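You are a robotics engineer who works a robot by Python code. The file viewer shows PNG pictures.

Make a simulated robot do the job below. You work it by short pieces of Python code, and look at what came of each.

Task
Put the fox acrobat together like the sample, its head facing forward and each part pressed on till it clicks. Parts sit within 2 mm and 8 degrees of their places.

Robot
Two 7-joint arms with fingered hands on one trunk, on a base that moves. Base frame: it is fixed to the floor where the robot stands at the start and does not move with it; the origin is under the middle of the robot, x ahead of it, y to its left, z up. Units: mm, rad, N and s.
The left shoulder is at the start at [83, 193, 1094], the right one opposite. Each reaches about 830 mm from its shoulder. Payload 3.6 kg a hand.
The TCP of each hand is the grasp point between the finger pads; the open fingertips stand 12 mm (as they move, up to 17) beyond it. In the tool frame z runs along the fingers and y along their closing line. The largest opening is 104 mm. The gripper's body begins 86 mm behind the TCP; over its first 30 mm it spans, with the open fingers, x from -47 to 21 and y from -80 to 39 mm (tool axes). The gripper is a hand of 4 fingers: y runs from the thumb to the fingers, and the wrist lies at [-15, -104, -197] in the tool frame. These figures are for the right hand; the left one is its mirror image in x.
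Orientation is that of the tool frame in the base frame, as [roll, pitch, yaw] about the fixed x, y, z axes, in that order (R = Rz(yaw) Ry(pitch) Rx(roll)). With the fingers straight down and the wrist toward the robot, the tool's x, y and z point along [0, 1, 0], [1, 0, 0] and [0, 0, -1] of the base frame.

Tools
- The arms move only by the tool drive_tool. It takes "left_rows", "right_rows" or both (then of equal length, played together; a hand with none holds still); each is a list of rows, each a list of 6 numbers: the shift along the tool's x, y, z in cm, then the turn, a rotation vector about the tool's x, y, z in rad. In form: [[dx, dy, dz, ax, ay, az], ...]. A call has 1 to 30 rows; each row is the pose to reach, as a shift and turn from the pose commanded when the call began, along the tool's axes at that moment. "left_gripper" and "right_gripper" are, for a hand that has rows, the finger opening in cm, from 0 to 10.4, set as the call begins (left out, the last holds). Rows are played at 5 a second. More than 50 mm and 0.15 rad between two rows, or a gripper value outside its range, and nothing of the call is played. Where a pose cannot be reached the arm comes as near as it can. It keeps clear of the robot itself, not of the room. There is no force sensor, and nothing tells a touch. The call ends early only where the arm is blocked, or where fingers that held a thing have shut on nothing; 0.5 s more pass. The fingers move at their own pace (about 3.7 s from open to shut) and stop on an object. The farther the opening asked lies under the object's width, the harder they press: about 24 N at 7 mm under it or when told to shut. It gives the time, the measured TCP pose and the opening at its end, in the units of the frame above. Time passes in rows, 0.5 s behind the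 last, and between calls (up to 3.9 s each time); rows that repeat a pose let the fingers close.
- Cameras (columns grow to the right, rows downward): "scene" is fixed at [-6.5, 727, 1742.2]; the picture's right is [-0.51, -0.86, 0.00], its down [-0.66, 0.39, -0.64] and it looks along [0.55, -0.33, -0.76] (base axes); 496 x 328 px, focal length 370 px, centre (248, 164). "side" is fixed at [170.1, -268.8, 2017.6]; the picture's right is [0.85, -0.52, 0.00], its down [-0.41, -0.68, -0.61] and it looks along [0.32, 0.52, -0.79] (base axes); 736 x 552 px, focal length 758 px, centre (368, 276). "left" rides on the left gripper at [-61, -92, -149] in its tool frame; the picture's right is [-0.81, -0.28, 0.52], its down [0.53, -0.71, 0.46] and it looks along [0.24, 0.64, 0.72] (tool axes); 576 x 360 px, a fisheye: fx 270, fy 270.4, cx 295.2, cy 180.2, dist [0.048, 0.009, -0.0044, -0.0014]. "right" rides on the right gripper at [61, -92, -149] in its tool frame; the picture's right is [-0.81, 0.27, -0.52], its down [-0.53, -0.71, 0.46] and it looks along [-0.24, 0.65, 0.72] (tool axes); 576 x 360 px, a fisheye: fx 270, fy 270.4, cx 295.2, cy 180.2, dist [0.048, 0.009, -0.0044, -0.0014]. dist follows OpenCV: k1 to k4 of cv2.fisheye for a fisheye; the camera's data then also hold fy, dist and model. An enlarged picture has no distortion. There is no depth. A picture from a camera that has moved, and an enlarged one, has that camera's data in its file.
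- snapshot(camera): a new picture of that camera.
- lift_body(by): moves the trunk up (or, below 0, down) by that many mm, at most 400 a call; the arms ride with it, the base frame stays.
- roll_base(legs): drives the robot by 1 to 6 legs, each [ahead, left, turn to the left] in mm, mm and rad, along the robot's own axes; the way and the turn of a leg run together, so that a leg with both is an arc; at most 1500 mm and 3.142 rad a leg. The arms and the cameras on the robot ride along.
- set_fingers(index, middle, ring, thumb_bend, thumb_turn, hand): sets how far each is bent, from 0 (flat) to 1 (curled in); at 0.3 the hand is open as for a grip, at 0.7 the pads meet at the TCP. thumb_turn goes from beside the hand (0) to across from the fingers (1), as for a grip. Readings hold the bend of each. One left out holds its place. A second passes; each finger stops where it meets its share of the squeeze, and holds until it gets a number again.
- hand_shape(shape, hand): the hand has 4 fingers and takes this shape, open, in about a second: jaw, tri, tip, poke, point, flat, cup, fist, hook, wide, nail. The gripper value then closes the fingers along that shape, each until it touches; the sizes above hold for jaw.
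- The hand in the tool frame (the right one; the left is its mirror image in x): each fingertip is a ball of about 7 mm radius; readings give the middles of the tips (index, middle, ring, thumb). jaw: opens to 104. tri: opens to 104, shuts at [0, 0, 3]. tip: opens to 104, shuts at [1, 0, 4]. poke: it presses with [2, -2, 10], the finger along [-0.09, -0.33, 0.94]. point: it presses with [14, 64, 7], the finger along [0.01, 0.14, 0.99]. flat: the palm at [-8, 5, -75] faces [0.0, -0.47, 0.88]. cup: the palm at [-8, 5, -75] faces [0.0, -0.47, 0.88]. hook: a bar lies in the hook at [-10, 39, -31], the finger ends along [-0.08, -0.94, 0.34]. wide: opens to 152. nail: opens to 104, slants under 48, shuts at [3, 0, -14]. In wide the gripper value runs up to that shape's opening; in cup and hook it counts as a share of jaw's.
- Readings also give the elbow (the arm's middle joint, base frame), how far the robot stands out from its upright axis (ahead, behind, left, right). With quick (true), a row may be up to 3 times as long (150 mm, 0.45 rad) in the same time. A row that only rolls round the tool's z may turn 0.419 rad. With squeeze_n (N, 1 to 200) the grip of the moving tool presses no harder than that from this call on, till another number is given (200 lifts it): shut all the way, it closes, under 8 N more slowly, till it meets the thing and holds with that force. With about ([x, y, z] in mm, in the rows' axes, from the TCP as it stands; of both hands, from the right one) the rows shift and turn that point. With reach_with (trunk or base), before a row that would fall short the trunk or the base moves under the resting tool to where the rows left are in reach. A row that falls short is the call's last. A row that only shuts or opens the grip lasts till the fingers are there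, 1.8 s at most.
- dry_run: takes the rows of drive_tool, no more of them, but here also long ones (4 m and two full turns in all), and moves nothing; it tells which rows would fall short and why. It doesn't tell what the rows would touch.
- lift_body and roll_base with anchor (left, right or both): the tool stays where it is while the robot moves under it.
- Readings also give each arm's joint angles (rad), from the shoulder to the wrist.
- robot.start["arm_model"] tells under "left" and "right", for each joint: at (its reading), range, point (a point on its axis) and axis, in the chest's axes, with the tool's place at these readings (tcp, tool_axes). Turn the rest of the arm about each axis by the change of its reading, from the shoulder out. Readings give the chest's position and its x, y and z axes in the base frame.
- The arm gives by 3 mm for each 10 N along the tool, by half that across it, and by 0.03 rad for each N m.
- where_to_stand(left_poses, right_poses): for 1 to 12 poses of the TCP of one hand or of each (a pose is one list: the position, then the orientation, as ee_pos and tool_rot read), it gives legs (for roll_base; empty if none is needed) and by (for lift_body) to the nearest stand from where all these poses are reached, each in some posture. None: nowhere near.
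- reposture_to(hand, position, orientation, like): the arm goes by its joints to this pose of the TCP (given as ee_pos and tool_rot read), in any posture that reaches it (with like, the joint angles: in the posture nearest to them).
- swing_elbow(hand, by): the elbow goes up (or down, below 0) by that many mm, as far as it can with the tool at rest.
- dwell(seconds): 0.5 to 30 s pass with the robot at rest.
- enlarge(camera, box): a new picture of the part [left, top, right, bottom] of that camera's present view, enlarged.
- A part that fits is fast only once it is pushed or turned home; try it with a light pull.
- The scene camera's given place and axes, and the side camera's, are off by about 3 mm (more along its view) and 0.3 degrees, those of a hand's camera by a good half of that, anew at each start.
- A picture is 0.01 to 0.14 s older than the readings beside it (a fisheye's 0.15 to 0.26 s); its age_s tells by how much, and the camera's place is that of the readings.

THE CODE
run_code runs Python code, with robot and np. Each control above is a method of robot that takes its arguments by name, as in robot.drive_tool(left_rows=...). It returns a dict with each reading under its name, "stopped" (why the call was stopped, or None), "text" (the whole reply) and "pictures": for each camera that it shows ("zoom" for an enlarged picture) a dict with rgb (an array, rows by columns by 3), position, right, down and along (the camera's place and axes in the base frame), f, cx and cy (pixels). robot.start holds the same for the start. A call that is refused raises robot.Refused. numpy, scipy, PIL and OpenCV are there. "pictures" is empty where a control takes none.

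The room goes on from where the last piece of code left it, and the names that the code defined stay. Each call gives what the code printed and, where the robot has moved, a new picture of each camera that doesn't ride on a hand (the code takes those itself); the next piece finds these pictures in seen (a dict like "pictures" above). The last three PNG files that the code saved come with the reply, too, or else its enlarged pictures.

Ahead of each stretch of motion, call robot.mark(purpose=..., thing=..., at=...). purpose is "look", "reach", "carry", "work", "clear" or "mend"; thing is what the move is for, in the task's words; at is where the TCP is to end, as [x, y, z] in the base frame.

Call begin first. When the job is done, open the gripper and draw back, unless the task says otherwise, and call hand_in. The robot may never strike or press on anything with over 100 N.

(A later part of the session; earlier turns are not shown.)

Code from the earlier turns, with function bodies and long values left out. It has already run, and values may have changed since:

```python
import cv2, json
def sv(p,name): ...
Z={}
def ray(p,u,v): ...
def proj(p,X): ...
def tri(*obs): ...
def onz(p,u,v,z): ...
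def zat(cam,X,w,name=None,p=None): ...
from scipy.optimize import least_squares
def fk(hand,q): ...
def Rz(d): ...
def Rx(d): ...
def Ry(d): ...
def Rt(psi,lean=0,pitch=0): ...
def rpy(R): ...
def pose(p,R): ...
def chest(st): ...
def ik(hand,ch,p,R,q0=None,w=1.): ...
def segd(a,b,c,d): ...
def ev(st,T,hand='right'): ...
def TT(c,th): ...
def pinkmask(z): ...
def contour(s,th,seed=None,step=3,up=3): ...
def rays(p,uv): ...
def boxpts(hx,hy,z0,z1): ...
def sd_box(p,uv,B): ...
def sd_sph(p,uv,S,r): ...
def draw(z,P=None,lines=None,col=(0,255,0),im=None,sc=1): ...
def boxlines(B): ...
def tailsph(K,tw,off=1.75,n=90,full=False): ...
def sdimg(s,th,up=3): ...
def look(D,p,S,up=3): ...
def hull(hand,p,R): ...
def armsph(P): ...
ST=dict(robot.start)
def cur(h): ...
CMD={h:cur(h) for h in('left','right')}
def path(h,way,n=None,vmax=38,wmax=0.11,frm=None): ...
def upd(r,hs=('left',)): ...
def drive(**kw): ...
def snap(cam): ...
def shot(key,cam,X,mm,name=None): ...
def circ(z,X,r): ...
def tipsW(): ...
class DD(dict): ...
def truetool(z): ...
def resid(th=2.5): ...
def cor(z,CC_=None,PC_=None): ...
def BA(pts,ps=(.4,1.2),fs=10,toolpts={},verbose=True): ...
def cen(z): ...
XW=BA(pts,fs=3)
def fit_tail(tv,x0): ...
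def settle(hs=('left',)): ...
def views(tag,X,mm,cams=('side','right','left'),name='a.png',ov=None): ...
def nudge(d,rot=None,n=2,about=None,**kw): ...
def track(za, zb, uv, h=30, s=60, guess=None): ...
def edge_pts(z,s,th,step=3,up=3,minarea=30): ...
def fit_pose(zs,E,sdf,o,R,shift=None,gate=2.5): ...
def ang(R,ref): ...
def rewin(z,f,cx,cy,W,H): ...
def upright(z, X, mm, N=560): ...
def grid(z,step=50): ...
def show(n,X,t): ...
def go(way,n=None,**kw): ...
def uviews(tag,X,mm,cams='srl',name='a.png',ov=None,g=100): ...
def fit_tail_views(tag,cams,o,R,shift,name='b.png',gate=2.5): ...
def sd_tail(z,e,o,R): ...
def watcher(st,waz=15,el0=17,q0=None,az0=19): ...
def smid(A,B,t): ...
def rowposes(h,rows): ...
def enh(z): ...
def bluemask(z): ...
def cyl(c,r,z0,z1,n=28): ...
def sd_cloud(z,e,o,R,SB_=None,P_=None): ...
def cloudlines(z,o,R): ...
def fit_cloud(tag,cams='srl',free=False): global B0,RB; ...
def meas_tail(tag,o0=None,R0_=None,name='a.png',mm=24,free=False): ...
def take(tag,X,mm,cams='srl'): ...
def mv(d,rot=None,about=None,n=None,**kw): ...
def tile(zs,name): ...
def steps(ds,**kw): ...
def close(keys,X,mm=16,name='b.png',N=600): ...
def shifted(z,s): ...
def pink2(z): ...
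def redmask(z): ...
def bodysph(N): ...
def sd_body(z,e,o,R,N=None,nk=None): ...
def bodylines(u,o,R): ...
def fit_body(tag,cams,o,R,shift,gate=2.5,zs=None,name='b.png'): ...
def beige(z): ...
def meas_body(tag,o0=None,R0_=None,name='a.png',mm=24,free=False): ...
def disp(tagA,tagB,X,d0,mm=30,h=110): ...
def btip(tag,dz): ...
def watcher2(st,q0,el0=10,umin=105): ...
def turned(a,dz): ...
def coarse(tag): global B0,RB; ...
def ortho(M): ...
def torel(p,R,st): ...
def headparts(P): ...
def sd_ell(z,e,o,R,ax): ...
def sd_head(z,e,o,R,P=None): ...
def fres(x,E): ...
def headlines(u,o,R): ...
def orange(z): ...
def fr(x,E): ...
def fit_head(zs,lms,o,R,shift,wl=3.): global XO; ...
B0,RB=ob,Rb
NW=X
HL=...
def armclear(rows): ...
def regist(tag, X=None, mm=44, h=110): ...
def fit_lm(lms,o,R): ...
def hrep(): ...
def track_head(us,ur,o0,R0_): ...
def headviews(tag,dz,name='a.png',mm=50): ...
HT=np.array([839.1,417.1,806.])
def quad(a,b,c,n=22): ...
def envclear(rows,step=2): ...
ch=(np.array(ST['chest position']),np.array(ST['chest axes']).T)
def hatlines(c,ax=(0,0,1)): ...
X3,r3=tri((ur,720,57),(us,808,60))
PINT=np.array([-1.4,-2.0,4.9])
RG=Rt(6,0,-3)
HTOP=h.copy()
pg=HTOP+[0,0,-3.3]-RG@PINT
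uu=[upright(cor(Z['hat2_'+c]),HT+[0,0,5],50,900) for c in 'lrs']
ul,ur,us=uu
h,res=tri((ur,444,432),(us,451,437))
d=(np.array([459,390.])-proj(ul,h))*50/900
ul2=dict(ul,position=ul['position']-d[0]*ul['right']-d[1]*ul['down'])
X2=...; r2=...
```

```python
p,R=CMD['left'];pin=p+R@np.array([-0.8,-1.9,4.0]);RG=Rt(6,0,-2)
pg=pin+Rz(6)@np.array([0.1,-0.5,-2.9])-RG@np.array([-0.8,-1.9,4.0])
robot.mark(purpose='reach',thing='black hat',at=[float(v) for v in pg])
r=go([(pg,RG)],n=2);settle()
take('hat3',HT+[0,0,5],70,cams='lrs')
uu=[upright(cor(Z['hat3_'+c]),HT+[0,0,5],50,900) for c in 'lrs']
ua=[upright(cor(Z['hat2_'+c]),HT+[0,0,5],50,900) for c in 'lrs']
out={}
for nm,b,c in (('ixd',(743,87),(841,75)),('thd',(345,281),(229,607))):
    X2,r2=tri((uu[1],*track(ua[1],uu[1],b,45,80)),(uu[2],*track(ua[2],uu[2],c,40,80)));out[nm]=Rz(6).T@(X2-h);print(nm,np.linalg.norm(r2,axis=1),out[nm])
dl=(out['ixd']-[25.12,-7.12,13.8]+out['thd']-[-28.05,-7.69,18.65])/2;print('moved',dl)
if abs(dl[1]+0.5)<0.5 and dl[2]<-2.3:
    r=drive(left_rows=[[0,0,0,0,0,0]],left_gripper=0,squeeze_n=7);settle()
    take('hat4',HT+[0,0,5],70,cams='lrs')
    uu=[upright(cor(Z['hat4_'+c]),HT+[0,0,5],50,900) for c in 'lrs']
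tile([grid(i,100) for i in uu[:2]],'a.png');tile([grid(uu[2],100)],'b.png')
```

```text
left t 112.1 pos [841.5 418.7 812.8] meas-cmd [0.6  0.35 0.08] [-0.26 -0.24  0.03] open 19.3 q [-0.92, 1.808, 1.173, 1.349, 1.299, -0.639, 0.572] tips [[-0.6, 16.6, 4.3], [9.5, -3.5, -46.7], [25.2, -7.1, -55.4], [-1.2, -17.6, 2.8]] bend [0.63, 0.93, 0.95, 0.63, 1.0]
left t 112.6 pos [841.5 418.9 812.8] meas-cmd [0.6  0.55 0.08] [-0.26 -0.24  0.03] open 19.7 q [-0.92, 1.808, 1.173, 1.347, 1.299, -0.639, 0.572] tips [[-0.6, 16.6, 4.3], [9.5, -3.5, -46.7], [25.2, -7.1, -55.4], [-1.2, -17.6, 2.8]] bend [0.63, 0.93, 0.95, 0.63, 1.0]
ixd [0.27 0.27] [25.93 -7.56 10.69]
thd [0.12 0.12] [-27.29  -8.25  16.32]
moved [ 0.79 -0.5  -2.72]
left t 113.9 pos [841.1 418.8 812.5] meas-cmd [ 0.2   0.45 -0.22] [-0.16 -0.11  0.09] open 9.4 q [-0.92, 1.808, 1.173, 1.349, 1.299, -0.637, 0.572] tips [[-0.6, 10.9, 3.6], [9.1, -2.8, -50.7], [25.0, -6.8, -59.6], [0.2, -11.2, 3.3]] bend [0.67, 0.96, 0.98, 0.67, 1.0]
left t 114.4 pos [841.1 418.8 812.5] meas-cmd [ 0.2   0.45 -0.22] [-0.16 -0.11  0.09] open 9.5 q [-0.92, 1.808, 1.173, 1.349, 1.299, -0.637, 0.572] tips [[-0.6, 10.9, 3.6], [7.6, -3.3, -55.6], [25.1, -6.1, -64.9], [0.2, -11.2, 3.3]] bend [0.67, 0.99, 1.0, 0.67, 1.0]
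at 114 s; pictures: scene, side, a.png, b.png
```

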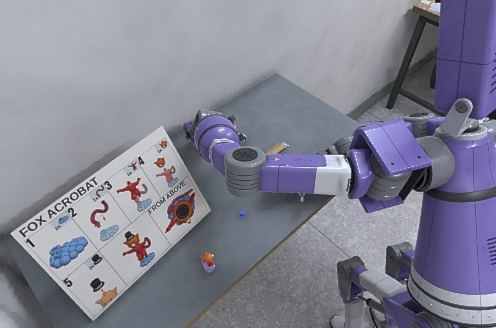

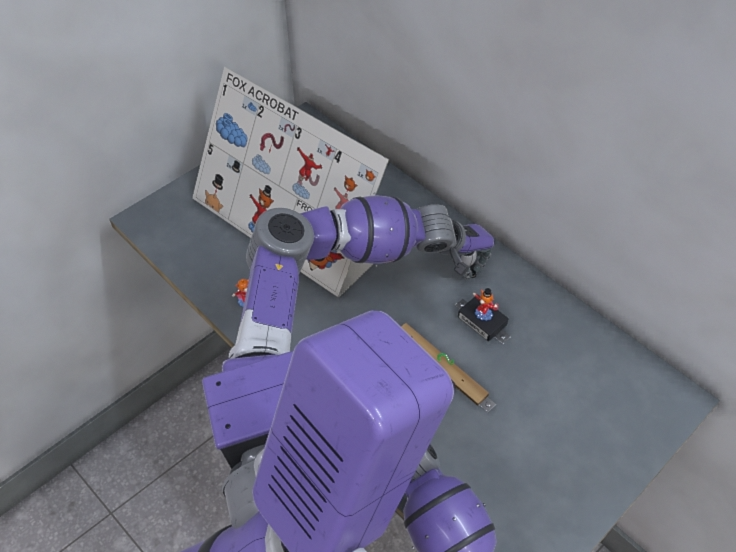

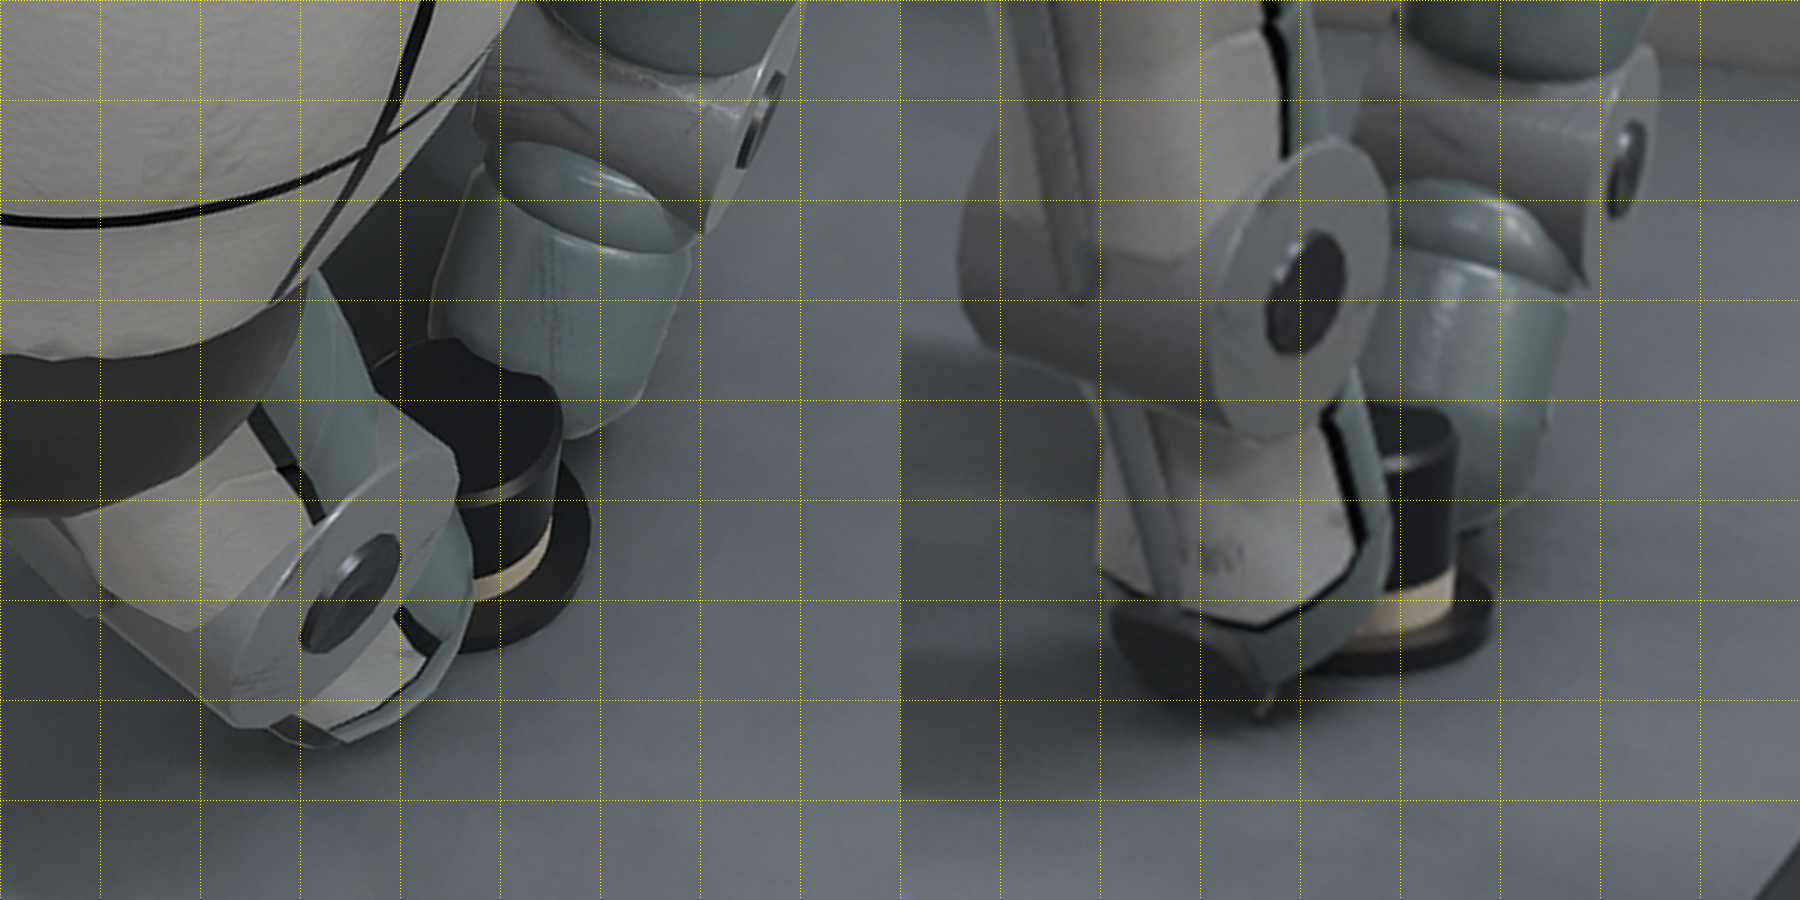

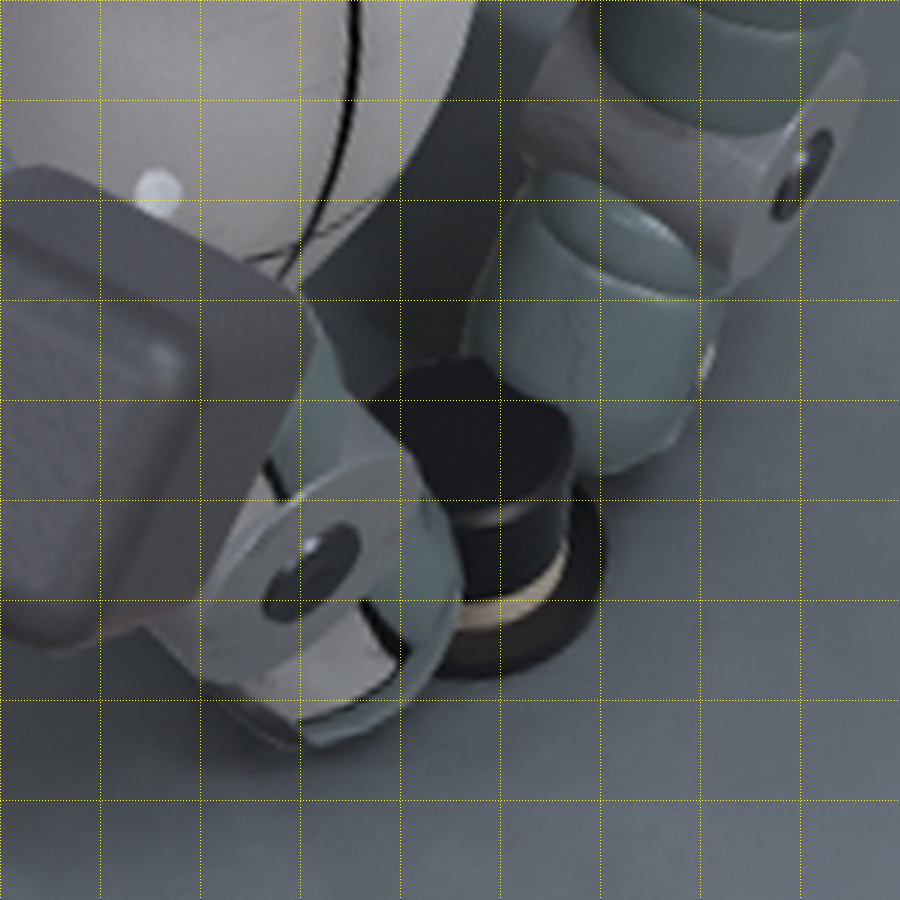

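```python
p,R=CMD['left'];HIN=R.T@(h+[0.8,0.0,0]-p);print(HIN,HL)
RP=Rt(-32,0,-2);pp=NW+[0,0,3.5+31.75]-RP@HIN;print(pp)
robot.mark(purpose='carry',thing='black hat',at=[float(v) for v in pp-[0,0,8.7]])
r=go([(p+[0,0,26],R)],n=4);settle()
take('hat5',HT+[0,0,31],70,cams='lrs')
uu=[upright(cor(Z['hat5_'+c]),HT+[0,0,31],50,900) for c in 'lrs']
tile([grid(i,100) for i in uu[:2]],'a.png');tile([grid(uu[2],100)],'b.png')
p0,R0_=CMD['left']
way=[(p0+[-6,0,40],R0_),(np.array([790,415,925.]),R0_),(np.array([670,412,950.]),R0_),(np.array([520,455,950.]),Rt(-14,0,-2)),(pp+[16,-26,42],RP),(pp,RP)]
rows=path('left',way,frm=CMD['left']);print(len(rows));envclear(rows);mc=armclear(rows)
t=robot.dry_run(left_rows=rows)['text'];print(t[:200])
```

```text
[-0.88 -1.    0.76] {'peg': array([ 0.  ,  0.  , 14.75]), 'earL': array([  0.1 , -15.25,   9.9 ]), 'earR': array([ 0.  , 15.35,  9.9 ]), 'nose': array([-15.55,   0.  ,  -1.5 ]), 'eyeR': array([-9.77,  4.41,  3.48]), 'eyeL': array([-9.77, -4.41,  3.48])}
[424.47 594.67 886.15]
left t 115.6 pos [841.1 417.8 838.9] meas-cmd [ 0.2  -0.55  0.18] [-0.15 -0.17 -0.03] open 9.5 q [-0.857, 1.787, 1.187, 1.375, 1.309, -0.709, 0.545] tips [[-0.6, 10.9, 3.6], [7.6, -2.3, -58.6], [24.9, -4.5, -65.9], [0.2, -11.2, 3.3]] bend [0.67, 1.0, 1.0, 0.67, 1.0]
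left t 116.1 pos [841.1 417.9 838.8] meas-cmd [ 0.2  -0.45  0.08] [-0.15 -0.17 -0.03] open 9.5 q [-0.857, 1.787, 1.187, 1.375, 1.309, -0.709, 0.545] tips [[-0.6, 10.9, 3.6], [7.6, -2.3, -58.6], [24.9, -4.5, -65.9], [0.2, -11.2, 3.3]] bend [0.67, 1.0, 1.0, 0.67, 1.0]
22
[[840. 418. 852.  56.  50.   0.  67.]
 [832. 418. 886.  66.  56.   0.  73.]
 [787. 415. 926.  86.  82.   0.  85.]
 [718. 413. 945.  86.  85.   0.  58.]
 [646. 413. 950.  80. 109.   0.  37.]
 [572. 431. 950.  73. 158.   0.  29.]
 [512. 461. 950.  80. 213.   0.  36.]
 [467. 522. 942.  89. 274.   0.  48.]
 [439. 570. 927.  94. 319.   0.  41.]
 [428. 589. 899.  84. 335.   0.  43.]
 [424. 595. 886.  79. 340.   0.  44.]]
[-0.63  0.7   1.6   1.53  1.92 -1.57 -1.18]
[90. 90. 90. 90. 89. 78. 90. 90. 90. 90. 90.]
every row is in reach
left fingertips at the last pose, as now bent (base frame): [[434.0, 588.0, 882.0], [425.0, 604.0, 945.0], [432.0, 619.0, 952.0], [415.0, 600.0, 882.0]]
at 116 s; pictures: scene, side, a.png, b.png
```

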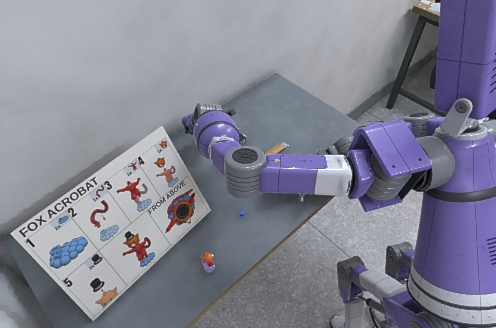

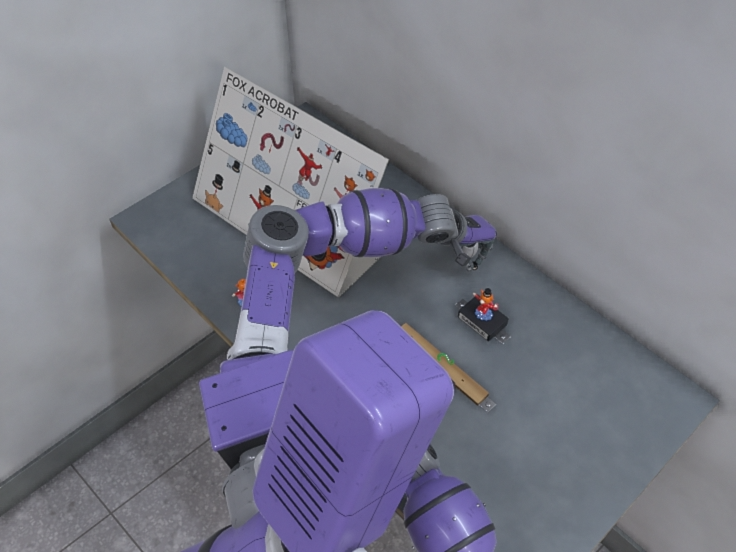

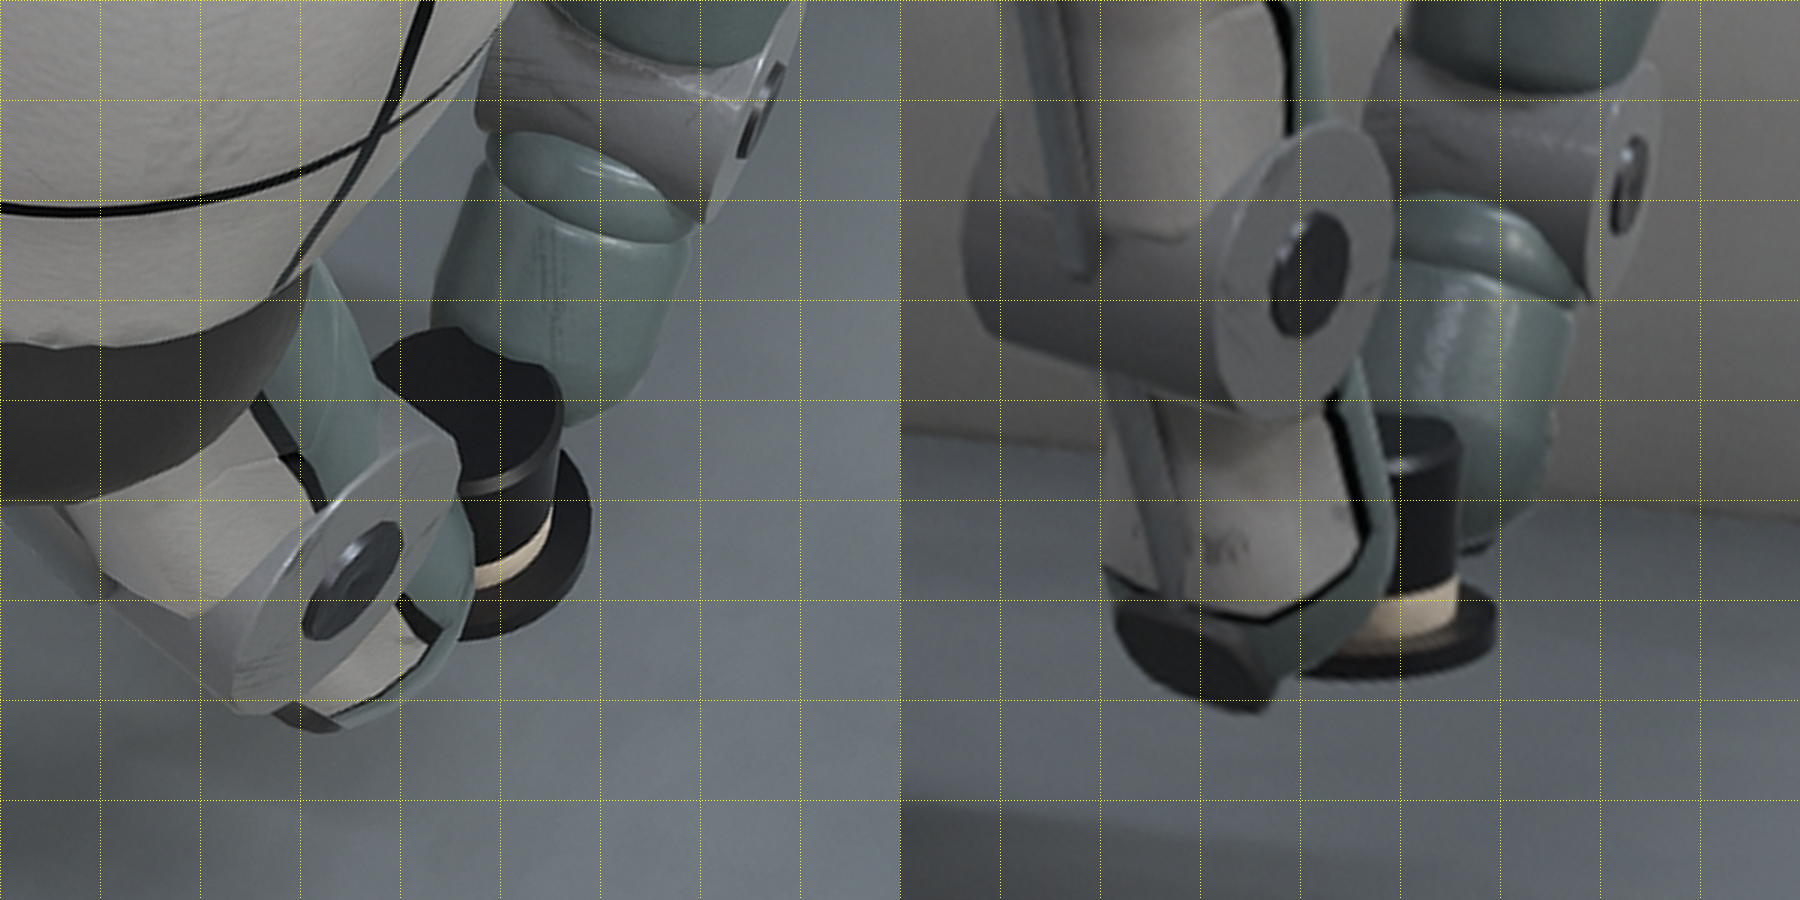

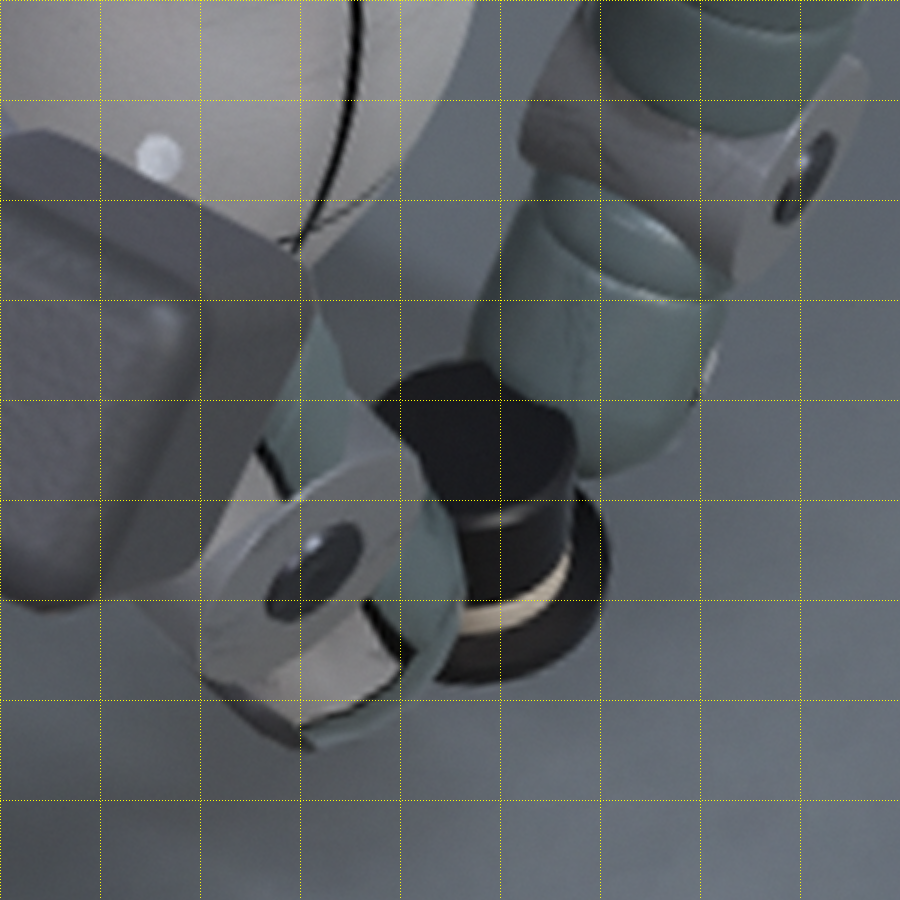

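```python
rows=path('left',way,n=25,frm=CMD['left'])
r=drive(left_rows=rows);print(r['stopped']);settle();print(ST['left_elbow'])
uu=headviews('hat6',20,name='c.png',mm=45)
tile([grid(i,100) for i in uu],'a.png')
z=shot('hat6_l','left',NW+[0,0,20],80);tile([grid(upright(cor(z),NW+[0,0,20],50,900),100)],'c.png')
```

```text
left t 121.6 pos [424.9 595.9 884.8] meas-cmd [ 0.43  1.23 -1.35] [ 0.06 -0.02 -0.25] open 9.5 q [-0.44, 0.714, 1.635, 1.527, 1.768, -1.726, -1.138] tips [[-0.6, 10.9, 3.6], [7.6, -2.3, -58.6], [24.9, -4.5, -65.9], [0.2, -11.2, 3.3]] bend [0.67, 1.0, 1.0, 0.67, 1.0]
None
left t 122.1 pos [424.9 595.8 884.9] meas-cmd [ 0.43  1.13 -1.25] [ 0.19 -0.03 -0.02] open 9.5 q [-0.44, 0.714, 1.635, 1.529, 1.768, -1.726, -1.136] tips [[-0.6, 10.9, 3.6], [7.6, -2.3, -58.6], [24.9, -4.5, -65.9], [0.2, -11.2, 3.3]] bend [0.67, 1.0, 1.0, 0.67, 1.0]
[163.0, 461.9, 980.2]
s shift [0.09 0.38]
r shift [ 1.75 -1.29]
at 122 s; pictures: scene, side, b.png, a.png, c.png
```

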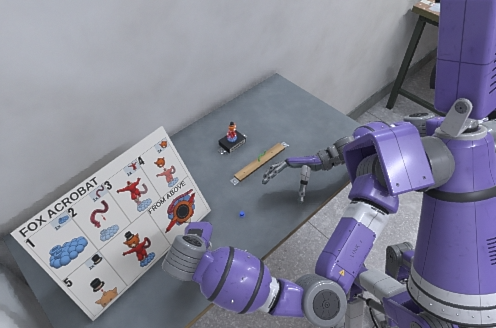

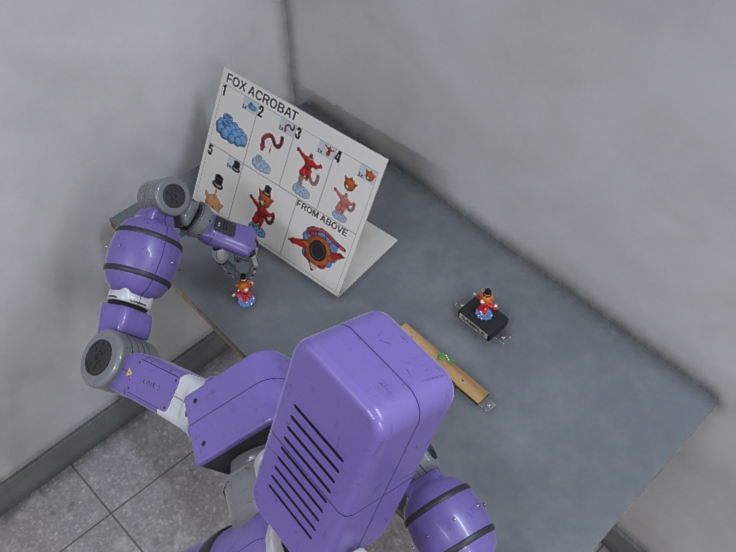

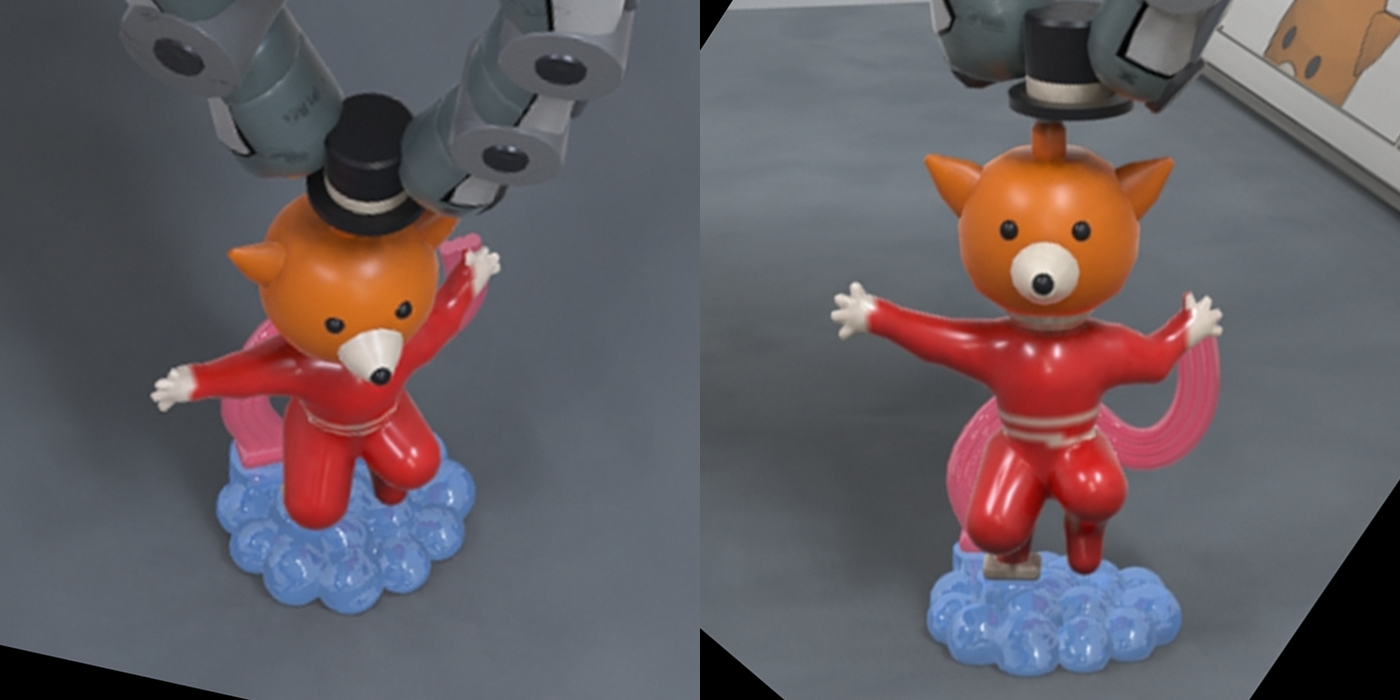

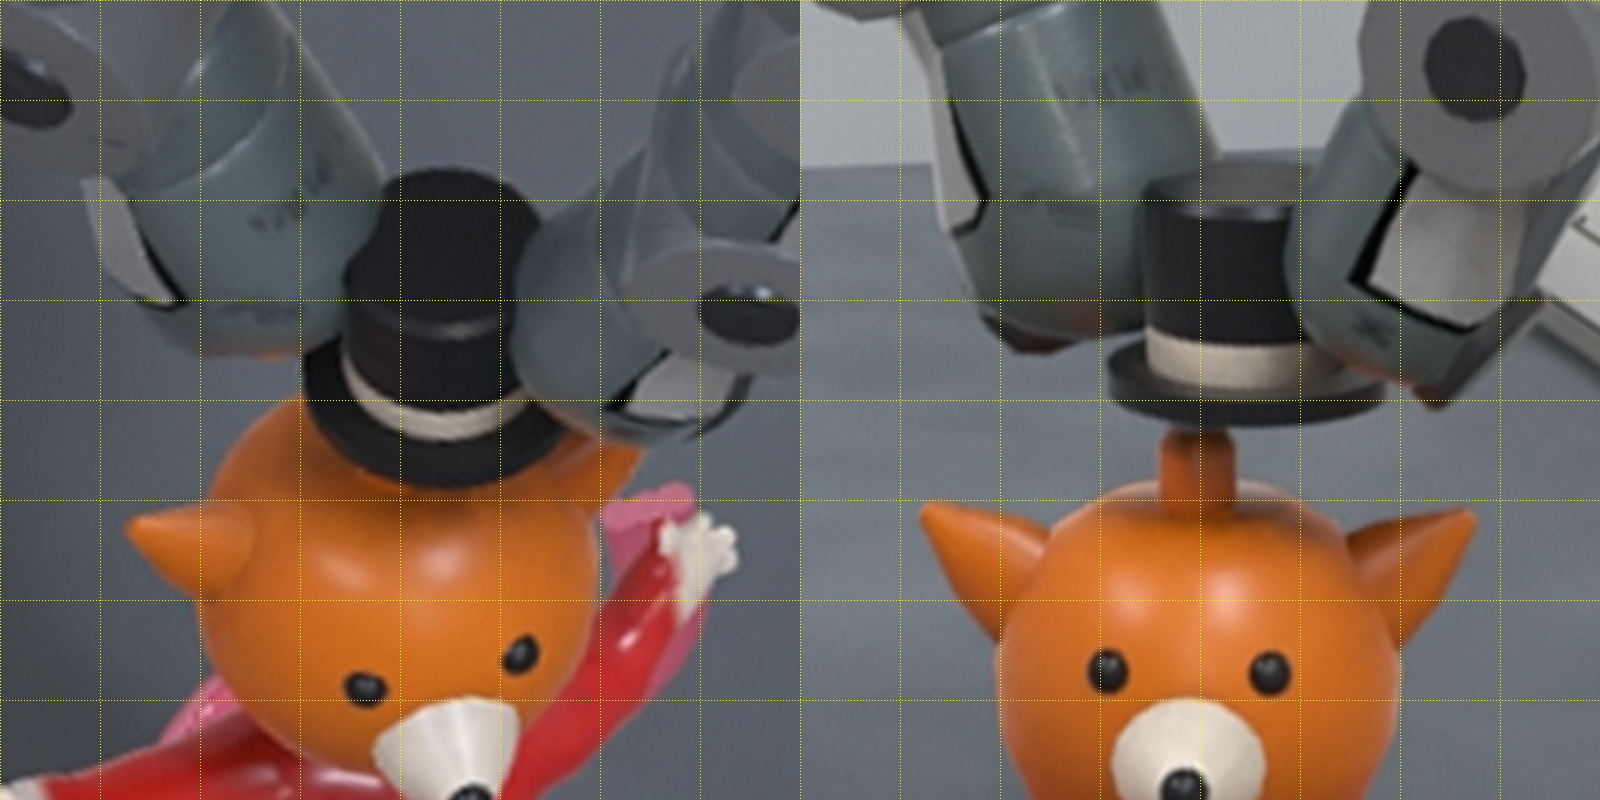

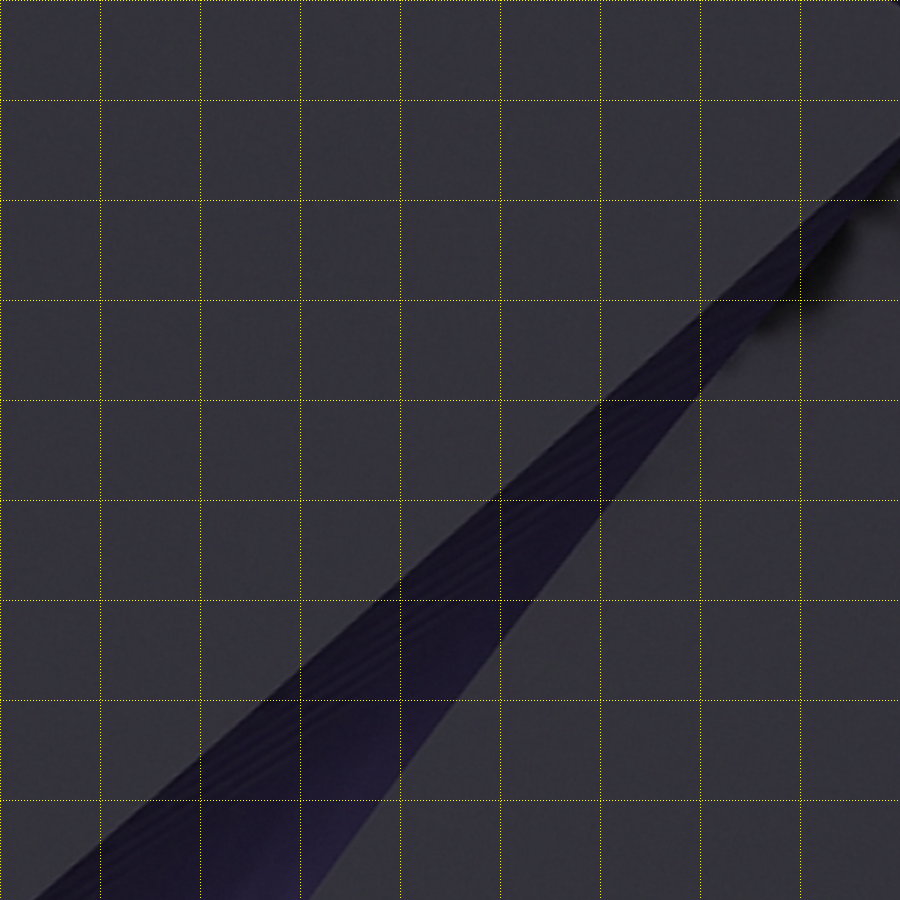

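```python
from scipy.ndimage import map_coordinates,gaussian_filter
def hatcurves(u,c,ax,dim,rng):
    # c: centre of the brim's underside; angles 0 = toward the camera, + = picture right
    a=u['position']-c;a-=ax*(a@ax);a/=np.linalg.norm(a);b=np.cross(ax,a);out=[]
    for k,(hh,rr,sg) in dict(brim=(0,dim[0],1),b0=(dim[1],dim[2],-1),b1=(dim[3],dim[2]+.1,1),top=(dim[4],dim[5],1)).items():
        for lo,hi in rng.get(k,[]):
            t=np.radians(np.arange(lo,hi+1,5.))[:,None];f=lambda t,rr:proj(u,c+ax*hh+rr*(a*np.cos(t)+b*np.sin(t)))
            P=f(t,rr);T=f(t+.01,rr)-P;N=np.c_[T[:,1],-T[:,0]];N/=np.linalg.norm(N,axis=1)[:,None];N*=np.sign((N*(f(t,rr+.1)-P)).sum(1))[:,None];out.append((P,N*sg))
    return np.vstack([o[0] for o in out]),np.vstack([o[1] for o in out])
def fit_hat(us,rngs,c,dim,tilt=(0,0),free=(0,1,2,3,4),name='a.png'):
    x=np.r_[c,tilt,dim].astype(float);free=list(free);G=[gaussian_filter(u['rgb'].astype(float).max(2),1.2) for u in us]
    un=lambda x:(x[:3],np.r_[np.radians(x[3:5]),1]/np.linalg.norm(np.r_[np.radians(x[3:5]),1]),x[5:])
    for S in (14,8,5):
        E=[]
        for u,g,rg in zip(us,G,rngs):
            P,N=hatcurves(u,*un(x),rg);s=np.arange(-S,S+.1,.25);Q=P[:,None]+s[None,:,None]*N[:,None];v=np.gradient(map_coordinates(g,[Q[...,1]-.5,Q[...,0]-.5],order=3),axis=1);E.append(P+N*s[v.argmax(1)][:,None])
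        def res(y):
            z=x.copy();z[free]=y;return np.concatenate([((e-P)*N).sum(1) for e,(P,N) in zip(E,[hatcurves(u,*un(z),rg) for u,rg in zip(us,rngs)])])
        so=least_squares(res,x[free],loss='soft_l1');x[free]=so.x
    ims=[]
    for u,rg in zip(us,rngs):
        im=u['rgb'].copy()
        for q in hatcurves(u,*un(x),rg)[0]: cv2.circle(im,tuple(int(v) for v in(q-.5)*16),16,(0,255,0),-1,cv2.LINE_AA,4)
        ims.append(dict(rgb=im))
    tile(ims,name);print('rms',np.sqrt(np.mean(so.fun**2)).round(2),x);return x
u0=[upright(cor(Z['hat0_'+c]),HT,45,800) for c in 'sr']
# bring both reference views on the same hat centre
u0[0]=dict(u0[0],position=u0[0]['position']+np.array([-.1,.15,0]));u0[1]=dict(u0[1],position=u0[1]['position']+np.array([.1,-.15,0]))
full=dict(brim=[(-80,80)],b0=[(-65,65)],b1=[(-65,65)],top=[(125,235)])
x0=fit_hat(u0,[full,full],[839.15,417.3,799.9],[7.85,1.3,5.6,3.8,11.9,5.7],free=(0,1,2,5,6,7,8,9,10),name='b.png');DIM=x0[5:]
RNG=[dict(brim=[(-80,50)],b0=[(-65,45)],b1=[(-65,45)],top=[(125,205)]),dict(brim=[(-80,80)],b0=[(-65,40)],b1=[(-65,30)],top=[(150,230)])]
xh=fit_hat(uu,RNG,tri((uu[0],443,378),(uu[1],447,392))[0],DIM)
```

```text
rms 1.25 [838.95 417.17 800.31   0.     0.     8.02   1.54   5.66   3.97  11.73   5.65]
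rms 1.44 [425.9  595.06 870.69   0.19  -1.31   8.02   1.54   5.66   3.97  11.73   5.65]
at 122 s; pictures: b.png, a.png
```

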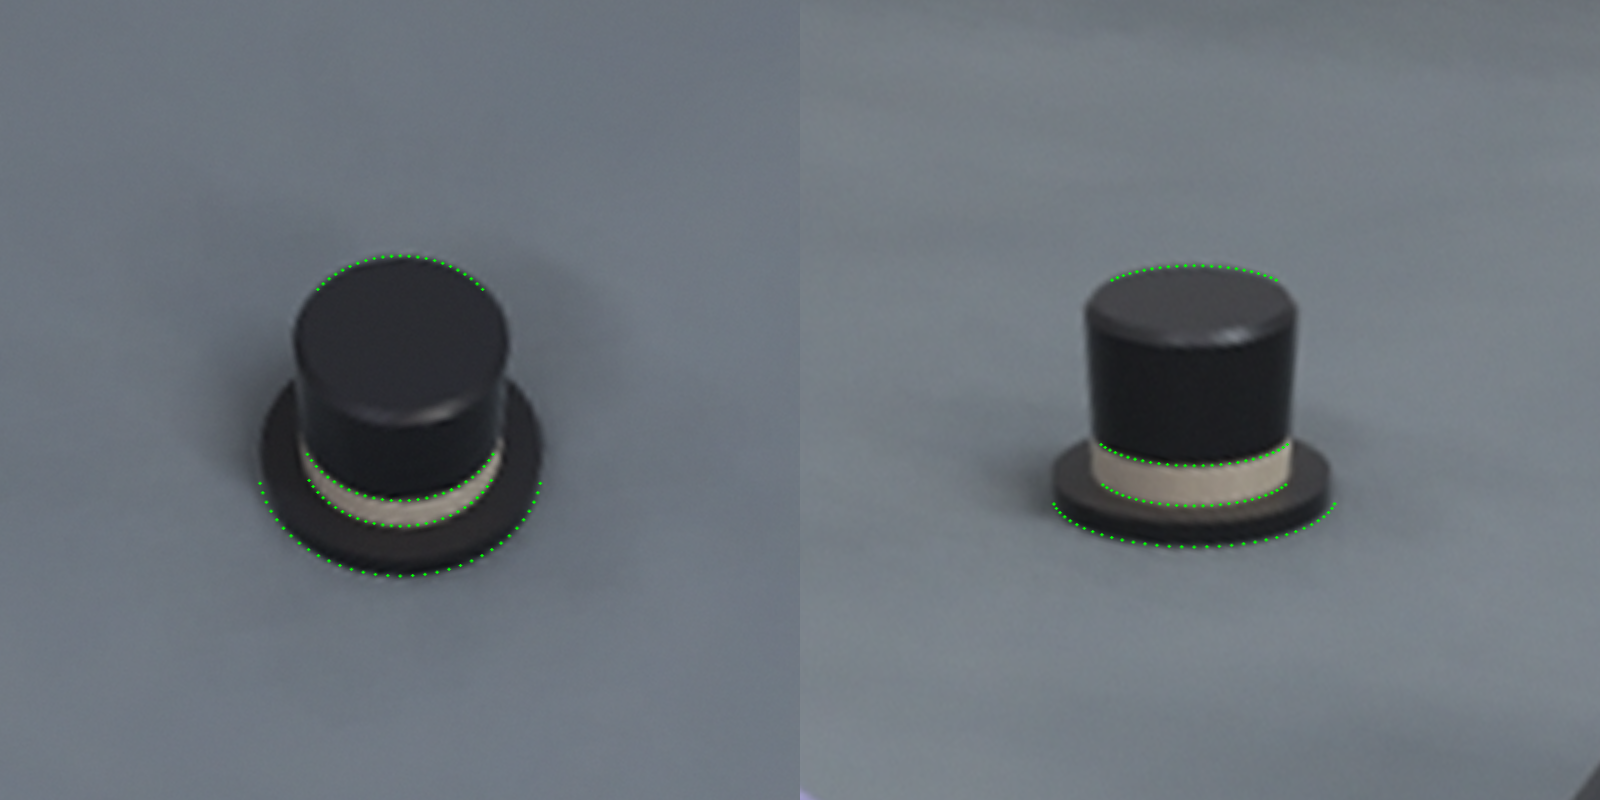

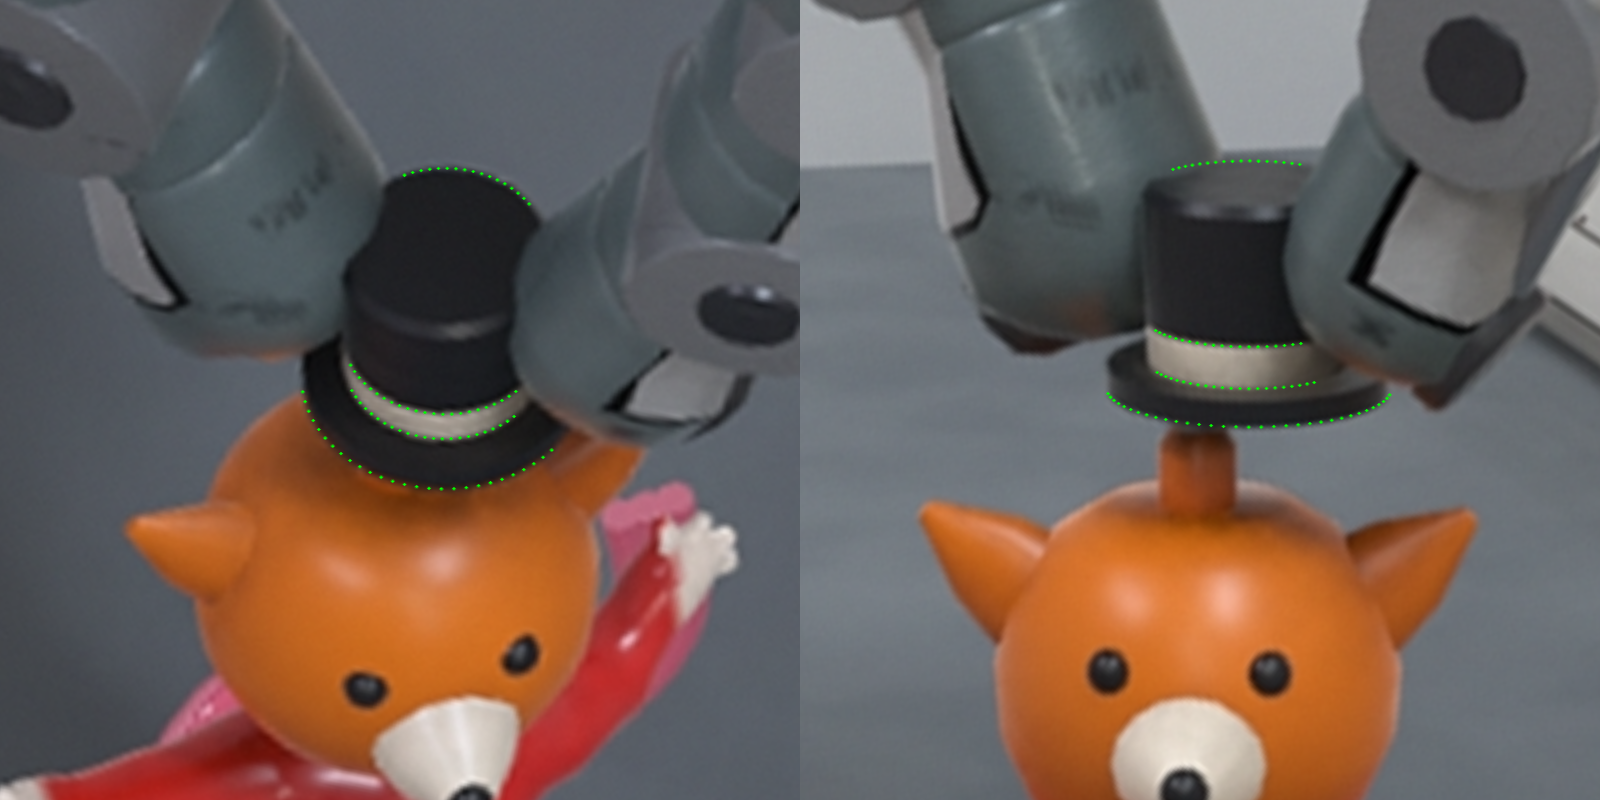

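```python
XC=NW+[0,0,20];UF=uu   # face reference
def faceviews(tag,dz=20):
    out=[]
    for c,ref,px in zip('sr',UF,((430,680),(390,690))):
        z=cor(Z[tag+'_'+c]);ub=upright(z,XC,45*1.25,1000)
        q=np.array(track(dict(ref,f=ub['f']),ub,px,100,70,guess=np.array(px)+100));d=(q-100-px)*45/800;print(c,'shift',d)
        v=d[0]*ub['right']+d[1]*ub['down'];out.append(upright(dict(z,position=z['position']-v),NW+[0,0,dz],45,800))
    return out
u3=faceviews('hp3')
o=NW+[0,0,3.5]
lms=[(uu[0],'eyeL',(365,689)),(uu[0],'eyeR',(520,655)),(uu[1],'eyeL',(308,671)),(uu[1],'eyeR',(470,673)),(uu[0],'earL',(133,527)),(uu[0],'earR',(637,455)),(uu[1],'earL',(129,511)),(uu[1],'earR',(668,517))]
print([ (k,proj(u,o+RB@HL[k])) for u,k,_ in lms])
def ring(c,r): 
    t=np.linspace(0,2*np.pi,40)[:,None];return c+r*np.c_[np.cos(t),np.sin(t),0*t]
pg_=o+[0,0,14.75]
ims=[]
for u in u3:
    v=upright(u,pg_-[0,0,2],14,800);ims.append(grid(dict(rgb=draw(v,lines=[ring(pg_,1.6),ring(pg_-[0,0,3.9],2.15)])),100))
tile(ims,'a.png')
```

```text
s shift [-0.11  0.53]
r shift [ 1.71 -1.13]
[('eyeL', array([517.98, 659.38])), ('eyeR', array([366.23, 689.61])), ('eyeL', array([466.5 , 673.13])), ('eyeR', array([307.73, 669.78])), ('earL', array([661.17, 418.94])), ('earR', array([135.84, 524.39])), ('earL', array([670.09, 517.94])), ('earR', array([129.57, 507.81]))]
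at 122 s; pictures: a.png
```

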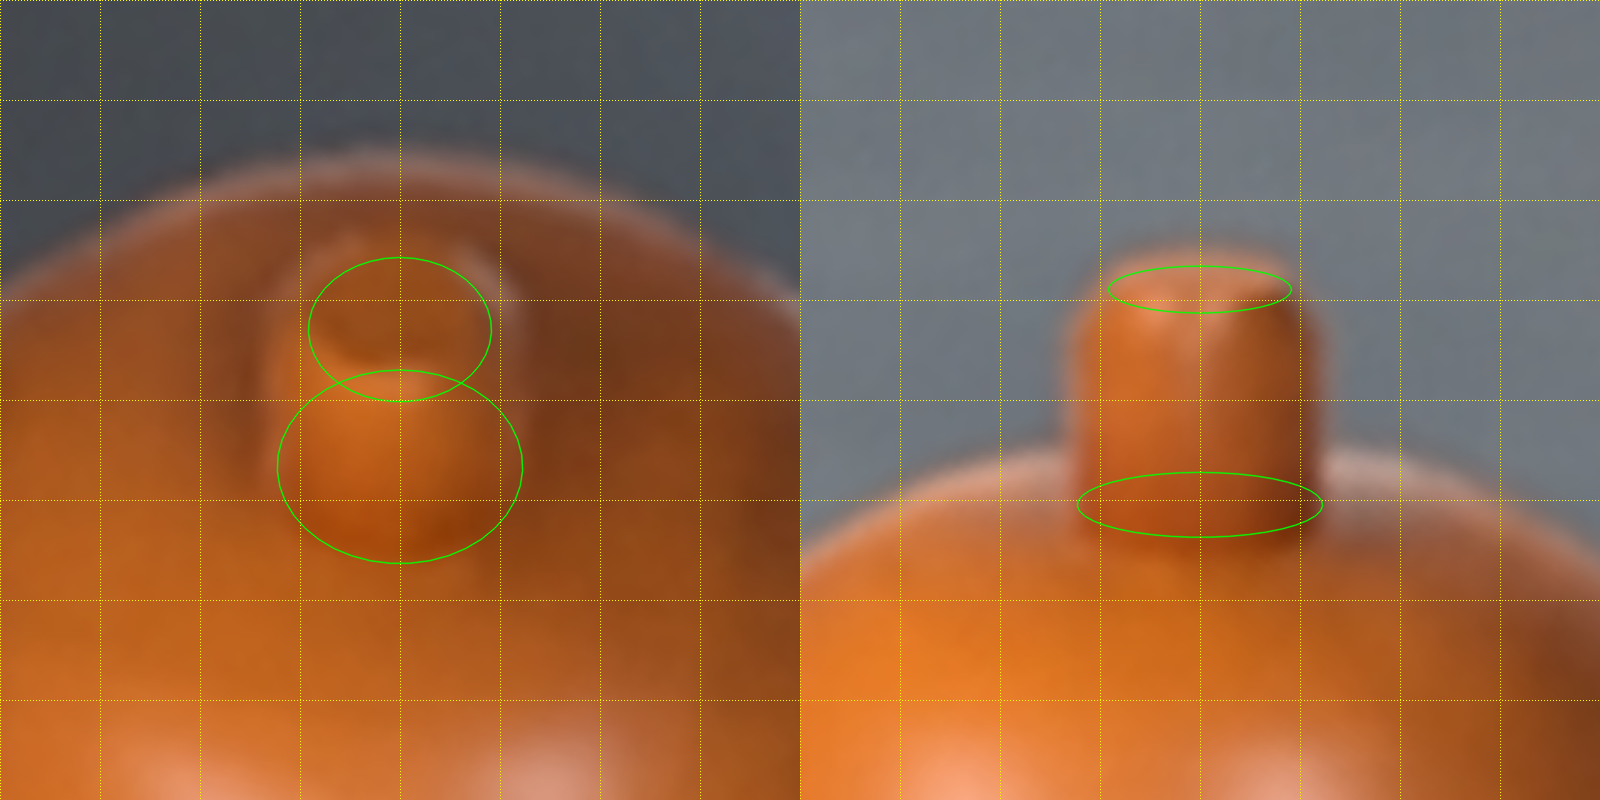

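```python
v=[upright(u,pg_-[0,0,2],14,800) for u in u3]
PT,r1=tri((v[0],395,302),(v[1],398,270));PB,r2=tri((v[0],395,458),(v[1],398,525));print(PT,np.linalg.norm(r1,axis=1),PB,np.linalg.norm(r2,axis=1))
PEG=np.r_[(PT[:2]*2+PB[:2]+NW[:2])/4,PT[2]];print('peg',PEG,'hat rel',xh[:3]-PEG)
p,R=CMD['left'];HB=p+R@HIN+[0,0,-12]
D=Rx(-1.0);d=PEG+[0,0,2.0]-xh[:3]
r=go([(HB+D@(p-HB)+d,D@R)],n=2);settle()
def hatmeas(tag,guess):
    global uu,xh
    take(tag,NW+[0,0,-3],105,cams='sr');uu=faceviews(tag);xh=fit_hat(uu,RNG,guess,DIM);print('hat rel peg top',xh[:3]-PEG,'tilt',xh[3:5])
    tile([upright(cor(Z[tag+'_'+c]),NW+[0,0,-8],100,700) for c in 'sr'],'b.png')
hatmeas('hat7',PEG+[0,0,2.0])
```

```text
[423.16 594.85 868.61] [0.04 0.04] [423.18 595.01 863.95] [0.07 0.07]
peg [423.17 594.79 868.61] hat rel [2.73 0.27 2.08]
left t 122.7 pos [421.7 596.4 885. ] meas-cmd [-0.03  1.77 -1.07] [-0.04 -0.14 -0.07] open 9.5 q [-0.438, 0.712, 1.639, 1.51, 1.782, -1.738, -1.143] tips [[-0.6, 10.9, 3.6], [7.6, -2.3, -58.6], [24.9, -4.5, -65.9], [0.2, -11.2, 3.3]] bend [0.67, 1.0, 1.0, 0.67, 1.0]
left t 123.2 pos [421.7 596.3 885.1] meas-cmd [-0.03  1.67 -0.97] [-0.04 -0.14 -0.07] open 9.5 q [-0.438, 0.714, 1.639, 1.51, 1.782, -1.738, -1.143] tips [[-0.6, 10.9, 3.6], [7.6, -2.3, -58.6], [24.9, -4.5, -65.9], [0.2, -11.2, 3.3]] bend [0.67, 1.0, 1.0, 0.67, 1.0]
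s shift [0.09 0.37]
r shift [ 1.74 -1.29]
rms 1.73 [423.05 594.75 870.7   -0.2   -0.34   8.02   1.54   5.66   3.97  11.73   5.65]
hat rel peg top [-0.12 -0.04  2.08] tilt [-0.2  -0.34]
at 123 s; pictures: scene, side, a.png, b.png
```

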